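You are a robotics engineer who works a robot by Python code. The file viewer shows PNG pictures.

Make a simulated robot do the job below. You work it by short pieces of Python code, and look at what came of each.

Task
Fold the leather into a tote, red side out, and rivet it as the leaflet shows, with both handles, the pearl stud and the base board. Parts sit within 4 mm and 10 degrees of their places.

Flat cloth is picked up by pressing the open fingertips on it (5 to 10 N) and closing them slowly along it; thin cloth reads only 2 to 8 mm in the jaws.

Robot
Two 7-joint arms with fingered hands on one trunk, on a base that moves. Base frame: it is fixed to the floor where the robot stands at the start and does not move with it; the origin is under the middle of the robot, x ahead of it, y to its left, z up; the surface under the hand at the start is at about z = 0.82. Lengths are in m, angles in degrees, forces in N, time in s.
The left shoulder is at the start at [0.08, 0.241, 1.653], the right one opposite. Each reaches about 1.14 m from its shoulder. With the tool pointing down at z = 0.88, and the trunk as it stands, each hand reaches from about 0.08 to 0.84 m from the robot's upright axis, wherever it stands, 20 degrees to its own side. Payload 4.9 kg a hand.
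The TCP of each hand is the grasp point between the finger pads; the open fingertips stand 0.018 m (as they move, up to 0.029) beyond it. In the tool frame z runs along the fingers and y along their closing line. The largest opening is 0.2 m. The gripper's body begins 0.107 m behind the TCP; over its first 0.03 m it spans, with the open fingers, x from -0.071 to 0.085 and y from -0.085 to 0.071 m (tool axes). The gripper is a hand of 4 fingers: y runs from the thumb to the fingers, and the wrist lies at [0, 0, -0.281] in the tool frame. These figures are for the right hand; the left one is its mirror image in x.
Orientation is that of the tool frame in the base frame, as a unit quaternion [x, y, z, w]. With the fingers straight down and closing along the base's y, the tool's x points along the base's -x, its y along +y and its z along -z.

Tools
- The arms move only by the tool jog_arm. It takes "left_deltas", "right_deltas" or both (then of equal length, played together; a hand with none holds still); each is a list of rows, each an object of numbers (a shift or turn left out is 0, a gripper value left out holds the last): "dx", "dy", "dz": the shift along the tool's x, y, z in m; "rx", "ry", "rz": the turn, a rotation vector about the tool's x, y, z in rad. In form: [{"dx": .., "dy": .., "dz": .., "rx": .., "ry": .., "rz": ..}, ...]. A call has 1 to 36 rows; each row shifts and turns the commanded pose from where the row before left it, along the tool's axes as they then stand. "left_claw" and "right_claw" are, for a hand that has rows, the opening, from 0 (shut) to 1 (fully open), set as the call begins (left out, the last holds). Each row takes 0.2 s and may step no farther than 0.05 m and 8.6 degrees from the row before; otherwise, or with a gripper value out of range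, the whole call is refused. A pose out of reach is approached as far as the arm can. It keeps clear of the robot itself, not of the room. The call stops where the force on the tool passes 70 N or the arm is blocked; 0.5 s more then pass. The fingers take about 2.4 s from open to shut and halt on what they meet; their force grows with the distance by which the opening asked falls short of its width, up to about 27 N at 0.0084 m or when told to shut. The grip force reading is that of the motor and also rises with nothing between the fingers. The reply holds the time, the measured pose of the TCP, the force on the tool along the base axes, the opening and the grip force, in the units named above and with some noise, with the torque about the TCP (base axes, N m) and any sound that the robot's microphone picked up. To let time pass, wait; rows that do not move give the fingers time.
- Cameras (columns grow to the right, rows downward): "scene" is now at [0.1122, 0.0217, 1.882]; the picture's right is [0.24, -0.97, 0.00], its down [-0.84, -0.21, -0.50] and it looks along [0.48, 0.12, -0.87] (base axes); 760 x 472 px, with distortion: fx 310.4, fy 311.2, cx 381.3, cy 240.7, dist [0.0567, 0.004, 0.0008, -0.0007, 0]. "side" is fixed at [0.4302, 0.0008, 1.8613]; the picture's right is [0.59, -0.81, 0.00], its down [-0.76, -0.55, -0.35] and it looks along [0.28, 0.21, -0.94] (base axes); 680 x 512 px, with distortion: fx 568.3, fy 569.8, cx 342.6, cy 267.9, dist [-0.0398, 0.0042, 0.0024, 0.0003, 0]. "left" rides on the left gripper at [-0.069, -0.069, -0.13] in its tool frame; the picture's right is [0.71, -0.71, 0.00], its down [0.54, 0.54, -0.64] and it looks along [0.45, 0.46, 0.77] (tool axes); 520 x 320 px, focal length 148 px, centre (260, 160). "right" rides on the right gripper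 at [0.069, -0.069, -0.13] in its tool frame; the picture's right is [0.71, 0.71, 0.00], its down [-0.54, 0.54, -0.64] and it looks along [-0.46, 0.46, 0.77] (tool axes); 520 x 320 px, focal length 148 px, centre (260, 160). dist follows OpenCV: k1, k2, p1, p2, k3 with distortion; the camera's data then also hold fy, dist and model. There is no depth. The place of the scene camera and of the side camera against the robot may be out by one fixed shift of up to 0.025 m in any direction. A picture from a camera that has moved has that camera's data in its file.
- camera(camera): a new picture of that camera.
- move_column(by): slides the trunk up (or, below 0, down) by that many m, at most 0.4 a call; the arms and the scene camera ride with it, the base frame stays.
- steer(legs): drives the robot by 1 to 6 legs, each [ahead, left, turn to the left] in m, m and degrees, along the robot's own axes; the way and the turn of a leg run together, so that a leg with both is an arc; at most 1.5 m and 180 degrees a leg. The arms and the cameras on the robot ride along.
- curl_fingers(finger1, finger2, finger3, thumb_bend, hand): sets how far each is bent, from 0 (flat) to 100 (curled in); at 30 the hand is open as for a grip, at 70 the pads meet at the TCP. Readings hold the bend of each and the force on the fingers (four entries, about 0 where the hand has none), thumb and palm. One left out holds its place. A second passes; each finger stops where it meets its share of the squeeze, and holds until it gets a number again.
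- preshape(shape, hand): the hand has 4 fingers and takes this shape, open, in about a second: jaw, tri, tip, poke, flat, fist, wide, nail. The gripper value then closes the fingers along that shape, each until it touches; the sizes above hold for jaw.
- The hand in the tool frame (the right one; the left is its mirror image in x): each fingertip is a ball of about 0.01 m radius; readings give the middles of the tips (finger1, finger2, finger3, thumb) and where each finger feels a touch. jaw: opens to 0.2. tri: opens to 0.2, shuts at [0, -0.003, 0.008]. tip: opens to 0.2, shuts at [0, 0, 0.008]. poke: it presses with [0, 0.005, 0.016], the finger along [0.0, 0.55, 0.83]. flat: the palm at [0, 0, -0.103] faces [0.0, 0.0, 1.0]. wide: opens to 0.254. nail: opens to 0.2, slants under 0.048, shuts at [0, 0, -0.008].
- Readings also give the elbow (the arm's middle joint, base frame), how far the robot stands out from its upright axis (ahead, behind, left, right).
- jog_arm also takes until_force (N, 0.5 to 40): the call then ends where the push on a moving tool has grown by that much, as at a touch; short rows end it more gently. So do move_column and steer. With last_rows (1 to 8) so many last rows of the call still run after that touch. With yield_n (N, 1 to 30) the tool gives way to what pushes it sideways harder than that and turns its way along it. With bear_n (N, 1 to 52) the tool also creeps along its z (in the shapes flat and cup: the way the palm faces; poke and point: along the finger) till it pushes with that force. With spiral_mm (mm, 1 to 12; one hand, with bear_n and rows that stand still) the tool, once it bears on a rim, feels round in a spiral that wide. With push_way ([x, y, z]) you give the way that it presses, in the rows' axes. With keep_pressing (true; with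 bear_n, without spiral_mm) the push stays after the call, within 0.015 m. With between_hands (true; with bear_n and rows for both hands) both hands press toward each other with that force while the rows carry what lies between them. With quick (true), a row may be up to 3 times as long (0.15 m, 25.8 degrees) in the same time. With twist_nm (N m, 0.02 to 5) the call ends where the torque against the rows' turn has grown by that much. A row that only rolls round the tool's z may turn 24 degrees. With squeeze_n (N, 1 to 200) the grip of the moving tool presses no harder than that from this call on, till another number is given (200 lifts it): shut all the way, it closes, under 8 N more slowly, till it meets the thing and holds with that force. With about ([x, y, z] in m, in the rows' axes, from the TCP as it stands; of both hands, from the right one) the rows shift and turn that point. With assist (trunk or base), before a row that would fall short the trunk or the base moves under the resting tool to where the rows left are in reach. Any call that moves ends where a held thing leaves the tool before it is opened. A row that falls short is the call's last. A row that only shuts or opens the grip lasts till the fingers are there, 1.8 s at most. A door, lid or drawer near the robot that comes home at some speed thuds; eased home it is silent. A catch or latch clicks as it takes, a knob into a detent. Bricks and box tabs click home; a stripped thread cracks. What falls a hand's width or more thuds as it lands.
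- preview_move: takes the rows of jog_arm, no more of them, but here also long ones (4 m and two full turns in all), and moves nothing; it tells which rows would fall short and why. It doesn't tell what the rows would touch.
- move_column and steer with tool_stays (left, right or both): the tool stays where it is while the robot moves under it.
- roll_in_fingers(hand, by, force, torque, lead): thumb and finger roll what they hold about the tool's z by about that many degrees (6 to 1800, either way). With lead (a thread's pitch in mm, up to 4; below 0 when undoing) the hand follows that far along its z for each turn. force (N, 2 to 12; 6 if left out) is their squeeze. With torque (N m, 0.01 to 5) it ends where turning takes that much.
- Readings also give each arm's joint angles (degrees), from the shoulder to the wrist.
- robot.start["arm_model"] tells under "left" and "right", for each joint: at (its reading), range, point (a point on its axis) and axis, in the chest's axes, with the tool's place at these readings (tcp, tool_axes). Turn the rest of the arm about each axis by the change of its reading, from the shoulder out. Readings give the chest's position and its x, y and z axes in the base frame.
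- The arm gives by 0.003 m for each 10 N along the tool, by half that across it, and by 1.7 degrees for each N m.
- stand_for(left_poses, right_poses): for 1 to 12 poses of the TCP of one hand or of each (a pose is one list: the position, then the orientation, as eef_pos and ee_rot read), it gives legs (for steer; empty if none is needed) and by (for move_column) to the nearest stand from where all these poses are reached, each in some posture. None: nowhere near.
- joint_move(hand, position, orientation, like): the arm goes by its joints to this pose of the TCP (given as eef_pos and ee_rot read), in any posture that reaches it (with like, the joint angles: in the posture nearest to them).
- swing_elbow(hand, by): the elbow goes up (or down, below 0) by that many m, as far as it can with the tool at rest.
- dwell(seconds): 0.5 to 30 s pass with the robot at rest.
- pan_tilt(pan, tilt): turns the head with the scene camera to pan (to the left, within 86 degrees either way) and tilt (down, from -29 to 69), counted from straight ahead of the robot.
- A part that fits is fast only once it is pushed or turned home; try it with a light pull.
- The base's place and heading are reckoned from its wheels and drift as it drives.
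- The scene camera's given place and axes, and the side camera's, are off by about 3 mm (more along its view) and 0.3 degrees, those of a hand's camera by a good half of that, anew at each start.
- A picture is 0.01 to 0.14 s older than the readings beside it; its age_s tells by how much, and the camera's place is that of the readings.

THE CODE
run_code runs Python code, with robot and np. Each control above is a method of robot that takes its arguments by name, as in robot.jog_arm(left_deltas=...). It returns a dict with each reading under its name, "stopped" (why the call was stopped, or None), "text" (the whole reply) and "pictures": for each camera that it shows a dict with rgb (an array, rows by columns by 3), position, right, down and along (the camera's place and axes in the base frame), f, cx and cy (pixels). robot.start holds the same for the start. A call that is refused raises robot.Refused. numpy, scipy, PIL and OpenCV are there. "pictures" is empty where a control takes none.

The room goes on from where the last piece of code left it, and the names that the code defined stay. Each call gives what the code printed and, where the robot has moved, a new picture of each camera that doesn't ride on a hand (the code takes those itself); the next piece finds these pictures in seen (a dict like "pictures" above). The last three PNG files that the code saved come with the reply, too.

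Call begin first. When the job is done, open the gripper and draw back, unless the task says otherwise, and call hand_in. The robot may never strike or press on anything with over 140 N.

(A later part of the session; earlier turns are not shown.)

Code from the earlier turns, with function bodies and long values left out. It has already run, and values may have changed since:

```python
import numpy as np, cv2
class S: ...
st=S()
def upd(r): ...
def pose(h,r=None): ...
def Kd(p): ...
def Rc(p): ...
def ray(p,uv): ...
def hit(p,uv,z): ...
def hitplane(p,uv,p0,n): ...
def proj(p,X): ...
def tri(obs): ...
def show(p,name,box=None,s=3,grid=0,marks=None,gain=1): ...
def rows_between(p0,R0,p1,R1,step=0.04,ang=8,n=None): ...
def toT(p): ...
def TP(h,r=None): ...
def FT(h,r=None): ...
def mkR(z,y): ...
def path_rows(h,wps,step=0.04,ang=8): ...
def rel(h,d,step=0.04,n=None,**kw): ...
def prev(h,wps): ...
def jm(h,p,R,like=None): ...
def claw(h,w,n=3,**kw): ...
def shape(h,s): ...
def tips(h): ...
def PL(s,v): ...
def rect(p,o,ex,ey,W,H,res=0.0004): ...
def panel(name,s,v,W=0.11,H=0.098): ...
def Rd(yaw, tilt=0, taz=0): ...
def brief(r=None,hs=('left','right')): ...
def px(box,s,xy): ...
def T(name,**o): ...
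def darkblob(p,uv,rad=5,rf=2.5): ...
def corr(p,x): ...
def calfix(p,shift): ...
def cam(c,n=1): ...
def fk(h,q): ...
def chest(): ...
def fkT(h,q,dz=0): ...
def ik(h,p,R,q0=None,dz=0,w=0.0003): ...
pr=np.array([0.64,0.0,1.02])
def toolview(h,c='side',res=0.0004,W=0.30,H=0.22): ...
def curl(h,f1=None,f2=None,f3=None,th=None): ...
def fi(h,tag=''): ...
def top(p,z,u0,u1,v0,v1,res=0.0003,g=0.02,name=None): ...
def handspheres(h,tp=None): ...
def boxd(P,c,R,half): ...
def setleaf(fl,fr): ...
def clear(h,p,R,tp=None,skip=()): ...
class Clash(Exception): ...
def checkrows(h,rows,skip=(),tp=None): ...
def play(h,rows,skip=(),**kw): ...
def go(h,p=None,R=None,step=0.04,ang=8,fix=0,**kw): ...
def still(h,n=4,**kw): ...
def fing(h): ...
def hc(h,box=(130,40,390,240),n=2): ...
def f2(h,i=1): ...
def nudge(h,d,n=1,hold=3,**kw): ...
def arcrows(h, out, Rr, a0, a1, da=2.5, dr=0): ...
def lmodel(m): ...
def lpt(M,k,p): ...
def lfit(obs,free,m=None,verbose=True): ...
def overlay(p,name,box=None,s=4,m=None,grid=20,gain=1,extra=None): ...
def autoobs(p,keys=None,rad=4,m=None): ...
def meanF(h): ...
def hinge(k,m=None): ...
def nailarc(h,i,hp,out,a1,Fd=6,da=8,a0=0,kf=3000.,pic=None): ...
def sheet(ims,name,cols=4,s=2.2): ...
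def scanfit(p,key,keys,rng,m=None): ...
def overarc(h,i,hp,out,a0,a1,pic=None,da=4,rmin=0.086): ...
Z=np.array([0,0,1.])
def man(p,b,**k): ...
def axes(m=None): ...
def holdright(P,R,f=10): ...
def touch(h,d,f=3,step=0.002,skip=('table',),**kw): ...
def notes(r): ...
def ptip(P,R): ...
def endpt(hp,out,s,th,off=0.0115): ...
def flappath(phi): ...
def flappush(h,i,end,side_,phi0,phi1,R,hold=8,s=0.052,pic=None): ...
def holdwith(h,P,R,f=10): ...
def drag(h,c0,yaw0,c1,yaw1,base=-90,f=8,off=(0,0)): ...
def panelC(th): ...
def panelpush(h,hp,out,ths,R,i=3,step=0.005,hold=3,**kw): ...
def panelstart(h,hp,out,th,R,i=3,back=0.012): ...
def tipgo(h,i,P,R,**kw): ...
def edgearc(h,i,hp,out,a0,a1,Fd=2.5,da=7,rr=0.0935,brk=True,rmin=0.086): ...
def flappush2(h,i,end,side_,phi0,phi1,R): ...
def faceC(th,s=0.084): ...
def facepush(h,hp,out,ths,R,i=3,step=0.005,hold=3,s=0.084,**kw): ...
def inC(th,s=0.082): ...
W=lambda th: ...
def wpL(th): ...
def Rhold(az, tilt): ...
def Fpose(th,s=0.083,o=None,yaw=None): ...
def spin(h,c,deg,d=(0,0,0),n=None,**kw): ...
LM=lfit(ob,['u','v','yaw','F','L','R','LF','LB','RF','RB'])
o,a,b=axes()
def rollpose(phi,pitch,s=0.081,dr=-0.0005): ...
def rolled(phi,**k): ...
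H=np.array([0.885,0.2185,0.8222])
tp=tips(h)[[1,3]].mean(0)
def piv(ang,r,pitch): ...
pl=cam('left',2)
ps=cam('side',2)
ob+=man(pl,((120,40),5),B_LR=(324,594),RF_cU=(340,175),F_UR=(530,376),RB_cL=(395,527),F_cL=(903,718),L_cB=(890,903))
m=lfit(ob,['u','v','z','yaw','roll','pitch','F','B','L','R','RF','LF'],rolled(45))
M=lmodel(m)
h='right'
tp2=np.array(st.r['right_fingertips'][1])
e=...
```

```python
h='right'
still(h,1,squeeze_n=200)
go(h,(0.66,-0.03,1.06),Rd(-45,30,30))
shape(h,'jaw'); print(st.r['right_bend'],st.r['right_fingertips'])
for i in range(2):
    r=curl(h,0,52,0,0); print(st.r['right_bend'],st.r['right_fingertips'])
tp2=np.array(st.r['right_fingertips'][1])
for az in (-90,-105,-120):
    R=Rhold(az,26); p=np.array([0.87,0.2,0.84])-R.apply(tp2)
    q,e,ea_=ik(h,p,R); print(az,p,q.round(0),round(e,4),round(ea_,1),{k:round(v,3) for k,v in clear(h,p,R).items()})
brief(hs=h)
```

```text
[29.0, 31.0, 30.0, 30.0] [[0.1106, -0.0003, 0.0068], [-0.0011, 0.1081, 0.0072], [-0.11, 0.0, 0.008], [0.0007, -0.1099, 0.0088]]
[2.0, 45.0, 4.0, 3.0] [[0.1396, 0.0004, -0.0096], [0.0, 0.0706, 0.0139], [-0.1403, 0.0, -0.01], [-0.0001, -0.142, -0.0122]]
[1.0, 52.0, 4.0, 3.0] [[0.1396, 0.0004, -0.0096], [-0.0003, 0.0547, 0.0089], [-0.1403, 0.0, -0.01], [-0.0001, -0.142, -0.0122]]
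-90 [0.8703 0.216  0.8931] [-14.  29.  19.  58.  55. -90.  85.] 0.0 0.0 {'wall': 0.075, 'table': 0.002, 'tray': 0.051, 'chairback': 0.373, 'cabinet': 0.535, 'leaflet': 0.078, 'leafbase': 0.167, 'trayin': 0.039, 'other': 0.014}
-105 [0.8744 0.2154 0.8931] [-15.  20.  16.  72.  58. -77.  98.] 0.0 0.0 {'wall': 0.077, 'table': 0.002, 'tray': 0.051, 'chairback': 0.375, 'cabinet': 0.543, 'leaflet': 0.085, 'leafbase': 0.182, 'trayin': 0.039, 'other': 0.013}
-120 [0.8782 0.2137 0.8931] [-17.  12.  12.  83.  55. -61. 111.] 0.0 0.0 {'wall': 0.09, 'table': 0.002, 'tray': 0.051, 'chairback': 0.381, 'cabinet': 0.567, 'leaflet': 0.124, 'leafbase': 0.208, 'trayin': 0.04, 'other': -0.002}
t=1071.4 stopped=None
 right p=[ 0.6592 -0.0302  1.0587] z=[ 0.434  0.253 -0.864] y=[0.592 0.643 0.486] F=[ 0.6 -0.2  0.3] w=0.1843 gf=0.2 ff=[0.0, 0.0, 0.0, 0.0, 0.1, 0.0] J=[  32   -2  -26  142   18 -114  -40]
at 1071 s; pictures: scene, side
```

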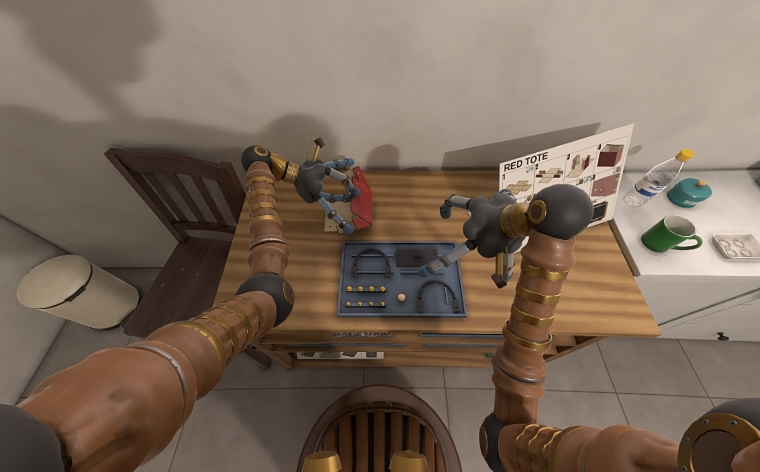

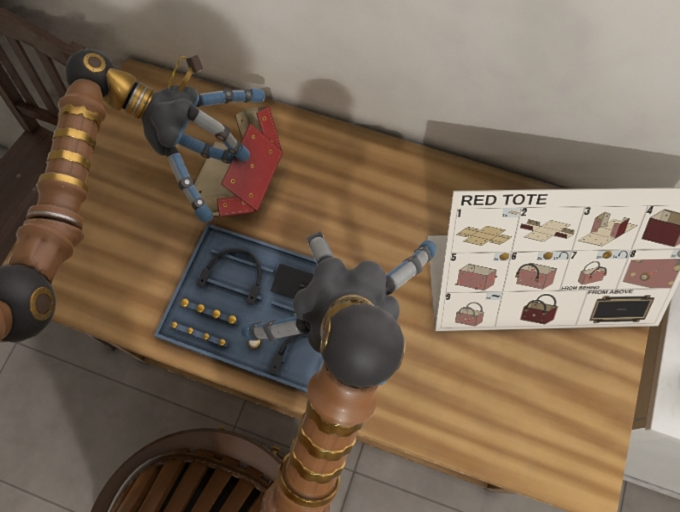

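```python
h='right'
ps=cam('side',2); pl=cam('left',2)
ob=autoobs(ps,['F_UL','F_LL','F_C','F_UR','F_LR','B_UL'],4,m=m)
go(h,(0.72,0.03,1.05),Rd(-115,35,30))
go(h,(0.78,0.08,1.02),Rd(-175,55,65))
RP=Rhold(-100,26)
tipgo(h,1,(0.865,0.13,0.87),RP); brief(hs=h)
pr=cam('right',2); ps=cam('side',2)
overlay(pr,'a',(120,60,400,260),4,m=m); overlay(ps,'b',(170,90,350,240),6,m=m)
```

```text
Traceback (most recent call last):
  File "code110", line 7, in <module>
    tipgo(h,1,(0.865,0.13,0.87),RP); brief(hs=h)
    ~~~~~^^^^^^^^^^^^^^^^^^^^^^^^^^
  File "code76", line 2, in tipgo
    def tipgo(h,i,P,R,**kw): return go(h,np.array(P)-R.apply(np.array(st.r[h+'_fingertips'][i])),R,**kw)
                                    ~~^^^^^^^^^^^^^^^^^^^^^^^^^^^^^^^^^^^^^^^^^^^^^^^^^^^^^^^^^^^^^^^^^^
Clash: right row 3/4: leaflet 0.0101 at [0.8464 0.1291 0.9469]
at 1076 s; pictures: scene, side
```

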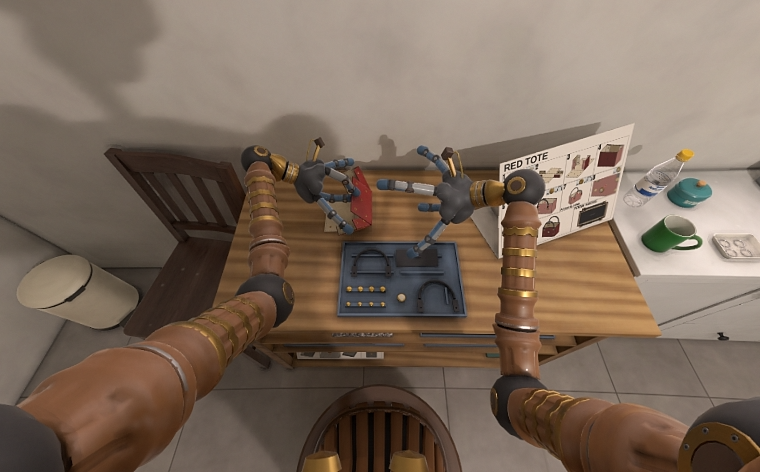

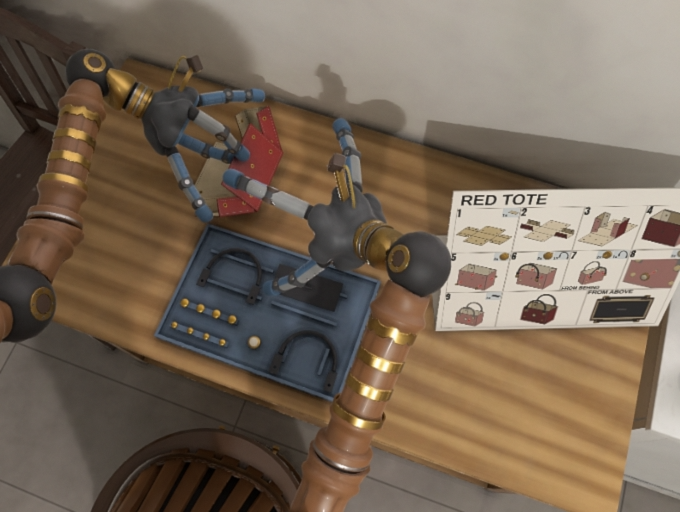

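```python
h='right'
RP=Rhold(-105,26)
tipgo(h,1,(0.865,0.165,0.86),RP); brief(hs=h); print(clear(h,*TP(h)))
pr=cam('right',2); ps=cam('side',2)
m=lfit(ob+autoobs(ps,['F_UL','F_LL','F_C','F_UR','F_LR','B_UL'],4,m=m),['u','v','pitch','F'],m)
overlay(pr,'a',(120,60,400,260),4,m=m); overlay(ps,'b',(170,90,350,240),6,m=m)
```

```text
t=1077.6 stopped=None
 right p=[0.8693 0.1832 0.9141] z=[ 0.225  0.87  -0.438] y=[-0.114 -0.423 -0.899] F=[ 0.2 -0.6 -0.2] w=0.1842 gf=0.0 ff=[0.0, 0.0, 0.0, 0.1, 0.0, 0.0] J=[ 17  19 -24  78  68 -73 104]
{'wall': 0.08223675965482563, 'table': 0.02307768339947301, 'tray': 0.07164689119544489, 'chairback': 0.4082278539444008, 'cabinet': 0.5105889560938298, 'leaflet': 0.05212585752306054, 'leafbase': 0.1856569233912263, 'trayin': 0.06060559851175514, 'other': 0.02819202891635615}
{'u': 0.8856, 'v': 0.2276, 'pitch': 28.5, 'F': 106.1} err [0.6 0.6]
at 1078 s; pictures: scene, side, a.png, b.png
```

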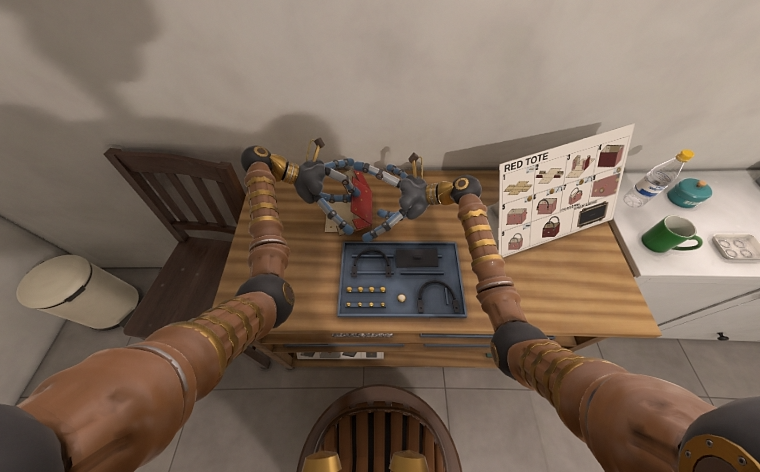

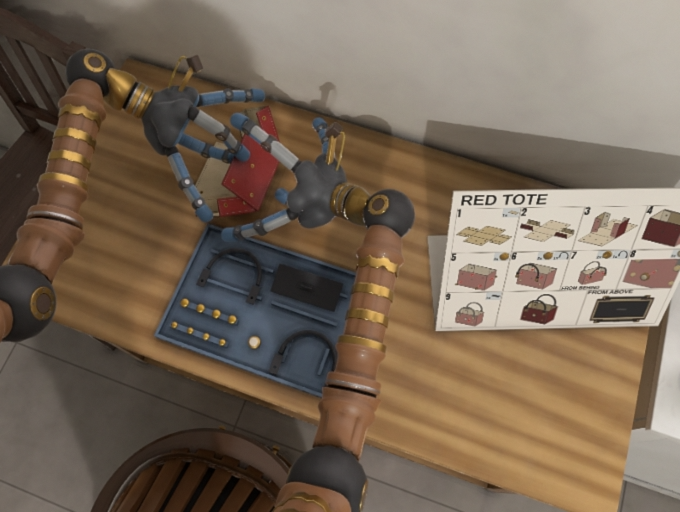

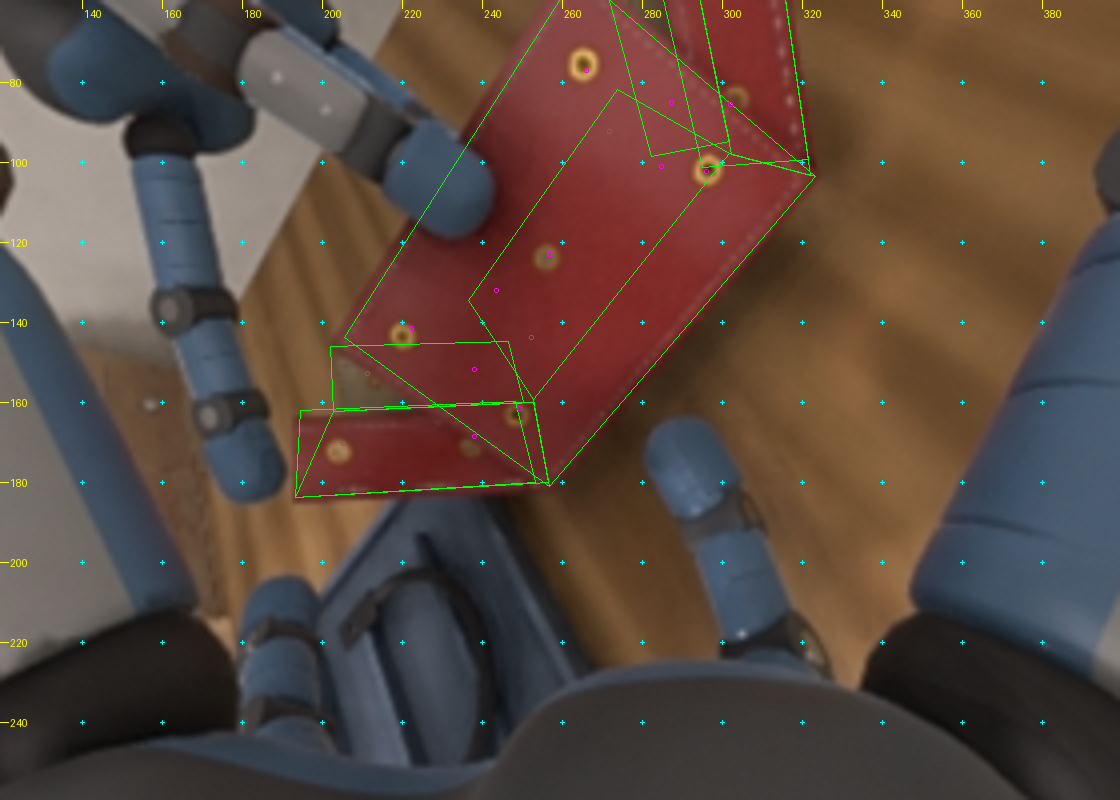

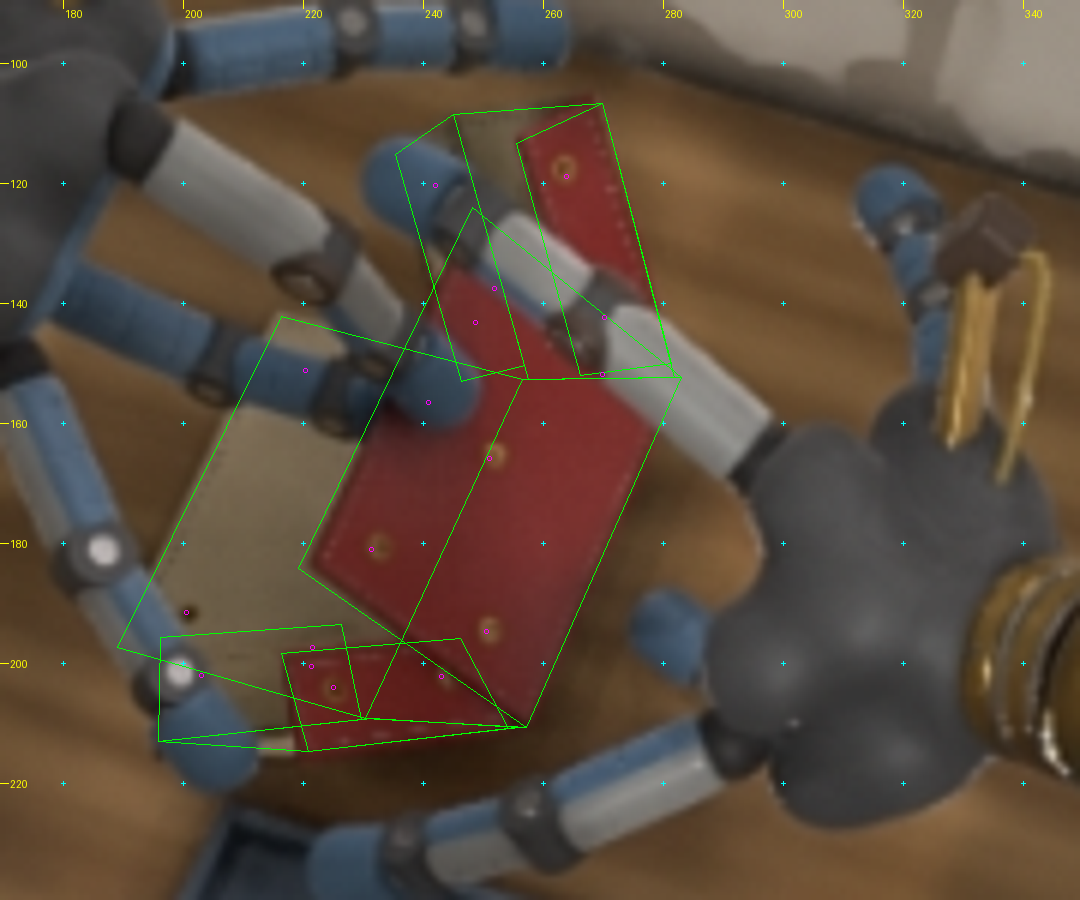

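```python
def handgap(pl_,Rl_,pr_,Rr_):
    P,r=handspheres('left'); Q,s=handspheres('right'); P=Rl_.apply(P)+pl_; Q=Rr_.apply(Q)+pr_
    return float((np.linalg.norm(P[:,None]-Q[None],axis=2)-r[:,None]-s[None]).min())
def play2(wl,wr,hold=3,skip=(),**kw):
    (pa,Ra),(pb,Rb)=TP('left'),TP('right'); L=[];Rr=[]
    for (p1,R1),(p2,R2) in zip(wl,wr):
        n=max(len(rows_between(pa,Ra,p1,R1)),len(rows_between(pb,Rb,p2,R2)))
        L+=rows_between(pa,Ra,p1,R1,n=n); Rr+=rows_between(pb,Rb,p2,R2,n=n); pa,Ra,pb,Rb=p1,R1,p2,R2
        g=handgap(pa,Ra,pb,Rb)
        if g<0.003 and 'other' not in skip: raise Clash('hands %.4f'%g)
    checkrows('left',L,tuple(skip)+('other',)); checkrows('right',Rr,tuple(skip)+('other',))
    L+=[dict(dx=0)]*hold; Rr+=[dict(dx=0)]*hold
    for i in range(0,len(L),36):
        r=upd(robot.jog_arm(left_deltas=L[i:i+36],right_deltas=Rr[i:i+36],**kw)); notes(r)
        if r['stopped']: break
    return r
a=np.array([-0.014,1,0.]); a/=np.linalg.norm(a); H=np.array([0.885,0.2595,0.8222]); RP=Rhold(-91,26); tp2=np.array(st.r['right_fingertips'][1])
def rfin(phi,gap=0):
    f=np.radians(phi); return H+0.060*(-a*np.cos(f)+Z*np.sin(f))+(0.0112+gap)*(-a*np.sin(f)-Z*np.cos(f))-RP.apply(tp2),RP
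def lpiv(phi,F,pitch=60):
    f=np.radians(phi); g=np.radians(phi+F-90); P=H+0.072*(-a*np.cos(f)+Z*np.sin(f))+0.081*(a*np.sin(g)+Z*np.cos(g))
    g=np.radians(pitch); R=mkR(-(a*np.sin(g)+Z*np.cos(g)),a*np.cos(g)-Z*np.sin(g)); return P-R.apply([0,0,0.008]),R
print(lpiv(28.5,101)[0],TP('left')[0],rfin(28.5)[0]+RP.apply(tp2))
tipgo('right',1,(0.885,0.172,0.843),RP)
go('right',*rfin(28.5,0.001),step=0.006); fing('right'); fing('left')
phis=np.arange(31,61.1,2.5)
play2([lpiv(t,np.interp(t,[28.5,55],[101,93])) for t in phis],[rfin(t) for t in phis]); fing('right'); fing('left')
pr=cam('right',2); ps=cam('side',2); pl=cam('left',2)
mm=dict(rolled(61),yaw=90.8,F=93,L=54,R=58)
overlay(pl,'a',(120,40,360,240),5,m=mm); overlay(ps,'b',(150,90,330,240),6,m=mm)
```

```text
[0.8851 0.2547 0.9231] [0.8852 0.2559 0.9254] [0.8858 0.2014 0.841 ]
  ff [0.1, 0.1, 0.0, 0.0, 0.0, 0.1] w 0.1842 gf 0.0 meanF [0.3 0.3 0.6] p [0.887  0.2169 0.8939] tips [[0.8863, 0.2005, 0.8409], [0.8881, 0.269, 1.0271]] touch []
  ff [0.0, 3.7, 0.1, 0.1, 3.7, 0.0] w 0.0002 gf 2.8 meanF [ 0.2 -0.2 -0.7] p [0.8849 0.2559 0.9256] tips [[0.8864, 0.2535, 0.9132], [0.8851, 0.2439, 0.93]] touch [None, [0.8856, 0.2471, 0.9186], None, [0.8855, 0.2488, 0.9248]]
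  ff [0.0, 0.0, 0.0, 0.0, 0.1, 0.0] w 0.1842 gf 0.2 meanF [ 0. -0.  0.] p [0.886  0.2358 0.9216] tips [[0.8856, 0.2199, 0.8685], [0.8859, 0.2867, 1.0553]] touch []
  ff [0.1, 3.2, 0.0, 0.0, 3.1, 0.0] w 0.0002 gf 2.6 meanF [-0.3 -0.5 -0. ] p [0.8842 0.3047 0.925 ] tips [[0.8856, 0.3021, 0.9126], [0.8849, 0.2934, 0.929]] touch [None, [0.8852, 0.2968, 0.9192], None, [0.8845, 0.2979, 0.9231]]
at 1084 s; pictures: scene, side, a.png, b.png
```

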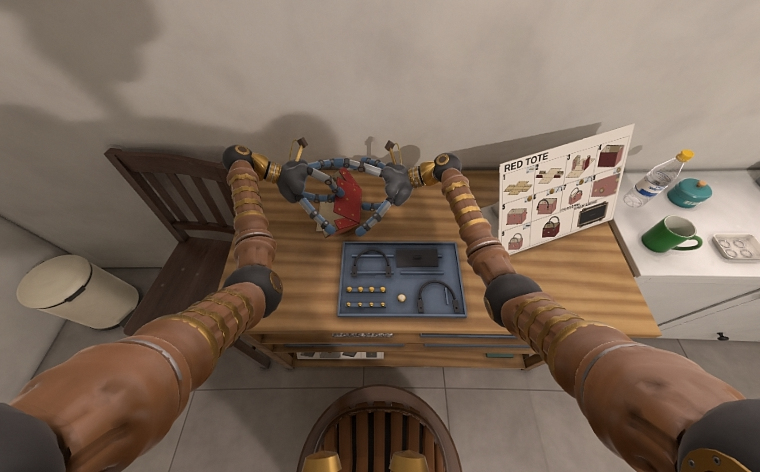

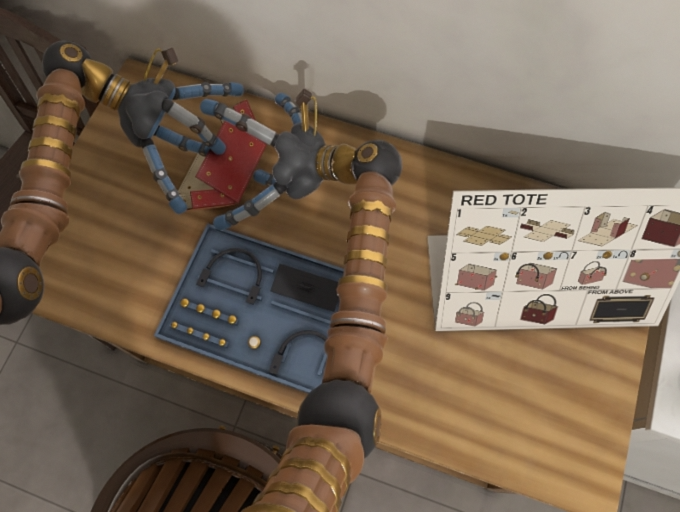

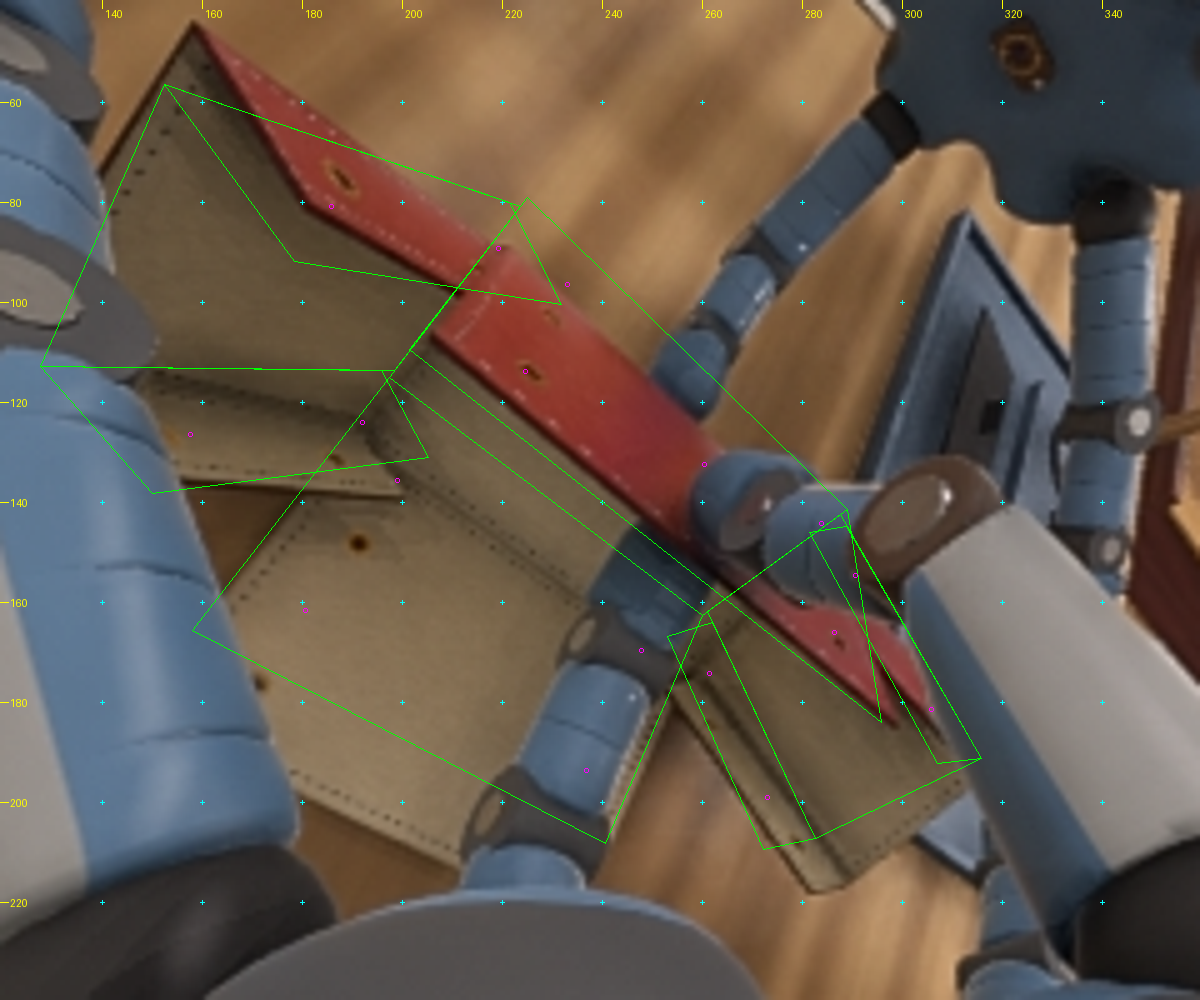

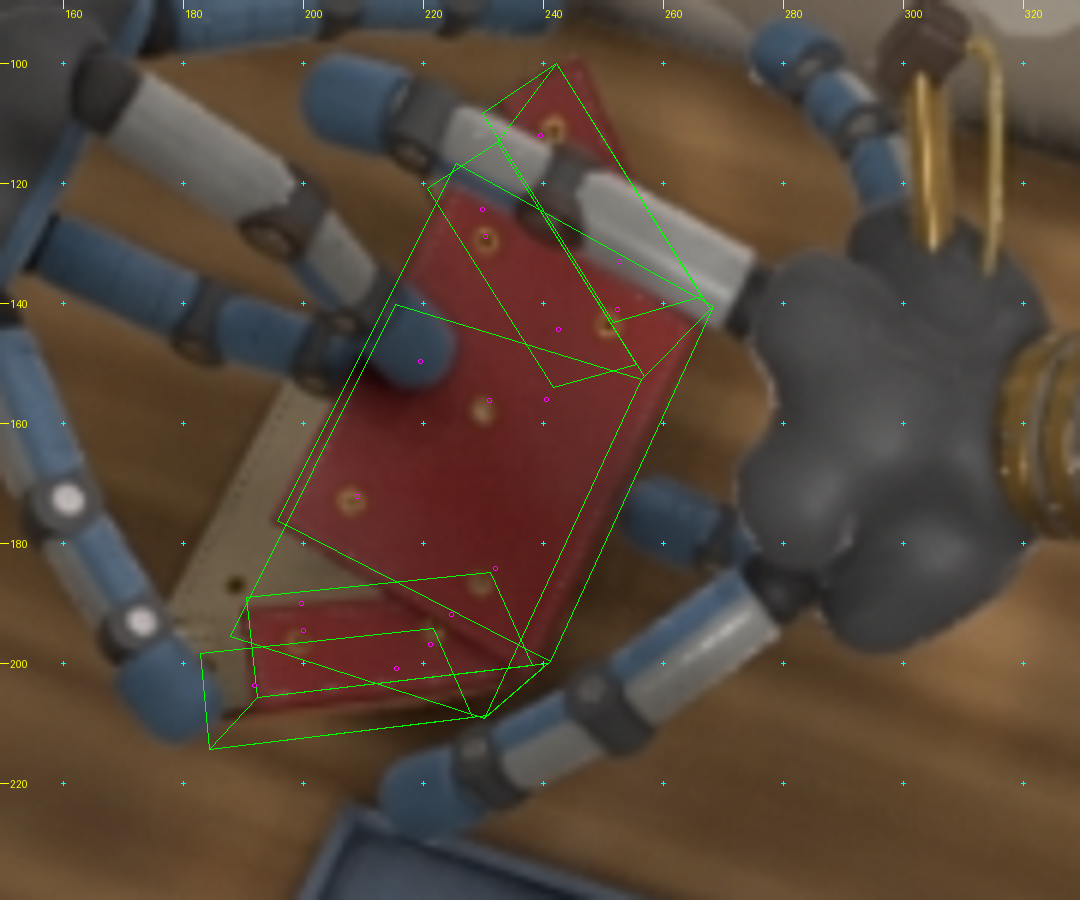

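```python
ob=man(ps,((150,90),6),F_UL=(350,501),F_LL=(479,584),F_C=(482,411),F_UR=(486,241),F_LR=(607,325),RF_U=(553,130),LF_U=(298,642),F_cL=(274,523),B_UL=(235,585),LF_cU=(250,608))
ob+=man(pl,((120,40),5),B_LR=(358,543),B_UR=(259,683),RF_cU=(305,205),RF_U=(342,179),F_UR=(531,372),RB_cL=(400,495),F_cL=(898,727),L_cB=(845,886),R_cF=(193,22),F_cR=(430,334))
m=lfit(ob,['u','v','z','yaw','roll','pitch','F','B','L','R','RF','LF'],mm)
M=lmodel(m); print(np.array(M[2]['B']), np.array(M[2]['F']))
overlay(pr,'a',(120,40,400,240),4,m=m)
```

```text
{'u': 0.8829, 'v': 0.2581, 'z': 0.8479, 'yaw': 89.4, 'roll': -0.3, 'pitch': 45.0, 'F': 98.7, 'B': 44.2, 'L': 51.0, 'R': 55.4, 'RF': 105.5, 'LF': 94.4} err [0.2 0.5 0.3 0.3 0.1 0.  0.4 0.8 0.2 0.4 0.2 1.  0.5 1.  0.9 1.  0.7 1.  1.4 0.5]
[[0.8134 0.284  0.8223]
 [0.8141 0.378  0.821 ]
 [0.9535 0.377  0.8215]
 [0.9528 0.283  0.8227]] [[0.8129 0.2331 0.8731]
 [0.8133 0.3088 0.9288]
 [0.9527 0.3079 0.9292]
 [0.9523 0.2321 0.8736]]
at 1084 s; pictures: a.png
```

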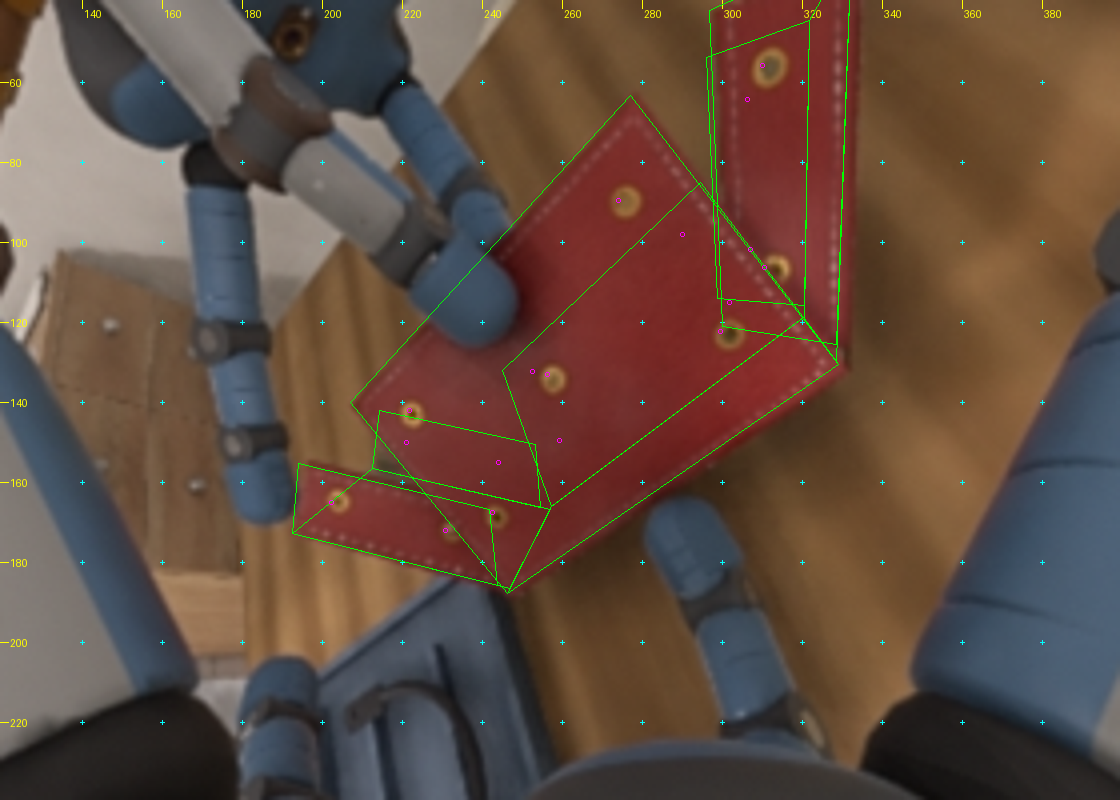

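```python
H=np.array([0.883,0.2835,0.8222]); a=np.array([0.005,1,0.]); a/=np.linalg.norm(a)
def rfin(phi,gap=0,r=0.056):
    f=np.radians(phi); return H+r*(-a*np.cos(f)+Z*np.sin(f))+(0.0112+gap)*(-a*np.sin(f)-Z*np.cos(f))-RP.apply(tp2),RP
print(lpiv(45,98.7)[0],TP('left')[0])
go('right',*rfin(45,0.008),step=0.01); go('right',*rfin(46,-0.001),step=0.003); fing('right')
for seg in (np.arange(48,60.1,2),np.arange(62,76.1,2)):
    play2([lpiv(t,np.interp(t,[45,60],[98,92])) for t in seg],[rfin(t,-0.001) for t in seg]); fing('right'); fing('left')
pr=cam('right',2); ps=cam('side',2); pl=cam('left',2)
mm=dict(rolled(76),yaw=89.6,L=54,R=58); mm['F']=92
overlay(pl,'a',(120,40,360,240),5,m=mm); overlay(ps,'b',(130,80,310,230),6,m=mm)
```

```text
[0.8831 0.3048 0.9251] [0.8842 0.3047 0.925 ]
  ff [0.0, 1.6, 0.0, 0.1, 0.1, 0.0] w 0.1842 gf 0.4 meanF [-1.  -0.4 -0.1] p [0.8844 0.2532 0.9096] tips [[0.884, 0.2356, 0.8556], [0.8846, 0.3044, 1.0432]] touch [None, [0.8839, 0.2422, 0.8612], None, None]
  ff [0.1, 2.6, 0.0, 0.0, 0.0, 0.0] w 0.1842 gf 0.6 meanF [-0.1 -1.3 -1.6] p [0.8835 0.2639 0.9182] tips [[0.8823, 0.2468, 0.8664], [0.8845, 0.3158, 1.0515]] touch [None, [0.8833, 0.2532, 0.8716], None, None]
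  ff [0.1, 3.8, 0.0, 0.0, 3.9, 0.1] w 0.0002 gf 2.2 meanF [0.  1.3 1.2] p [0.8823 0.3249 0.9282] tips [[0.8825, 0.3222, 0.9156], [0.8815, 0.3123, 0.9321]] touch [None, [0.8828, 0.3167, 0.9225], None, [0.8812, 0.3175, 0.9247]]
Traceback (most recent call last):
  File "code114", line 7, in <module>
    play2([lpiv(t,np.interp(t,[45,60],[98,92])) for t in seg],[rfin(t,-0.001) for t in seg]); fing('right'); fing('left')
    ~~~~~^^^^^^^^^^^^^^^^^^^^^^^^^^^^^^^^^^^^^^^^^^^^^^^^^^^^^^^^^^^^^^^^^^^^^^^^^^^^^^^^^^^
  File "code112", line 11, in play2
    checkrows('left',L,tuple(skip)+('other',)); checkrows('right',Rr,tuple(skip)+('other',))
    ~~~~~~~~~^^^^^^^^^^^^^^^^^^^^^^^^^^^^^^^^^
Clash: left row 7/8: chairback 0.0195 at [0.8833 0.3492 0.915 ]
at 1089 s; pictures: scene, side
```

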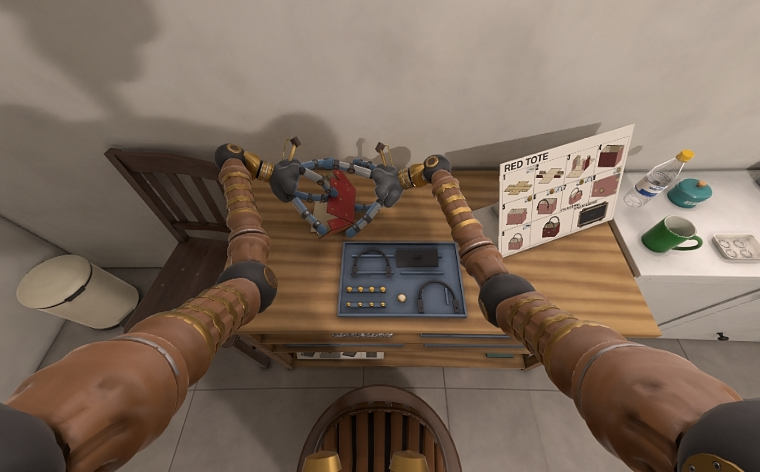

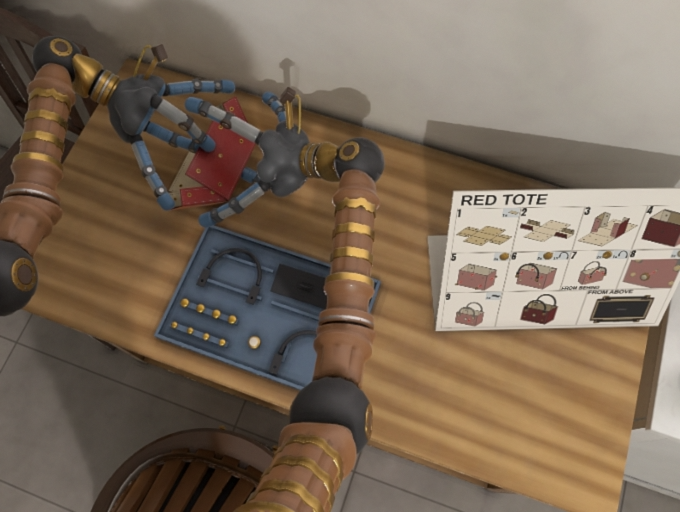

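```python
pr=cam('right',2); ps=cam('side',2); pl=cam('left',2)
mm=dict(rolled(60),yaw=89.6,L=54,R=58); mm['F']=92
overlay(pl,'a',(120,30,360,230),5,m=mm); overlay(ps,'b',(130,80,310,230),6,m=mm)
```

```text
at 1089 s; pictures: a.png, b.png
```

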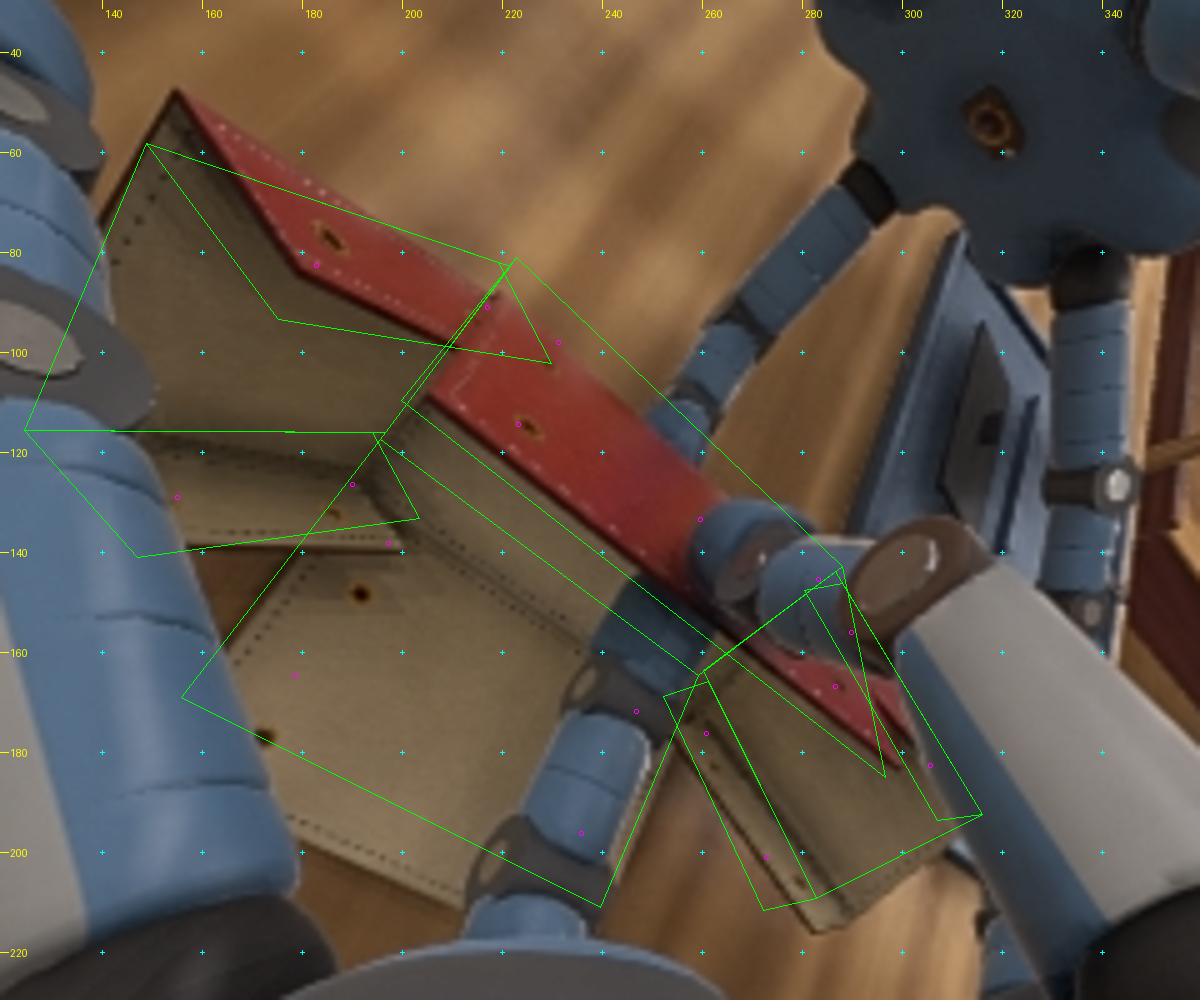

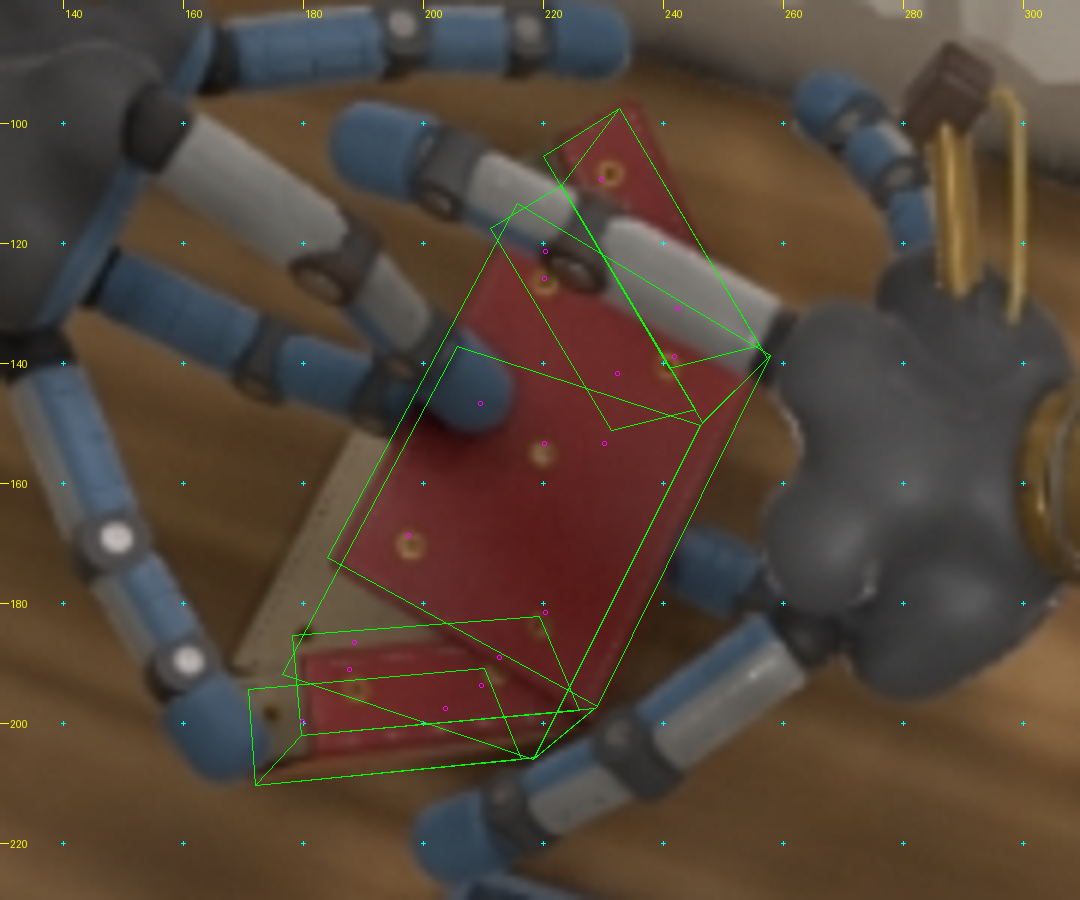

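```python
rel('right',(-0.003,-0.02,-0.004),step=0.005)
go('right',(0.83,0.16,0.95),Rhold(-105,30)); go('right',(0.76,0.06,1.0),Rhold(-115,40))
H=np.array([0.883,0.300,0.8222]); h='left'
tp=tips(h)[[1,3]].mean(0); e=tp-H; print(np.hypot(e@a,e@Z),np.degrees(np.arctan2(e@Z,e@a)))
wps=[lpiv(t,np.interp(t,[0,48],[82,95]),np.interp(t,[0,48],[0,58])) for t in np.linspace(47,0,20)]
play(h,path_rows(h,wps)+[dict(dx=0)]*3); fing(h)
claw(h,0.026,n=6); rel(h,(0,0,0.05),step=0.015)
pl=cam('left',2); ps=cam('side',2)
LM.update(u=0.883,v=0.264,yaw=89.5,F=75,B=15,L=53,R=56)
overlay(pl,'a',(120,30,360,230),5); overlay(ps,'b',(130,80,310,230),6)
```

```text
0.1014274421936762 80.91575152914315
  ff [0.1, 3.6, 0.1, 0.0, 3.8, 0.0] w 0.0002 gf 2.6 meanF [-0.1  0.   1. ] p [0.8828 0.2175 0.9116] tips [[0.8834, 0.227, 0.9031], [0.8821, 0.2079, 0.9027]] touch [None, [0.8837, 0.219, 0.9012], None, [0.882, 0.2165, 0.903]]
at 1102 s; pictures: scene, side, a.png, b.png
```

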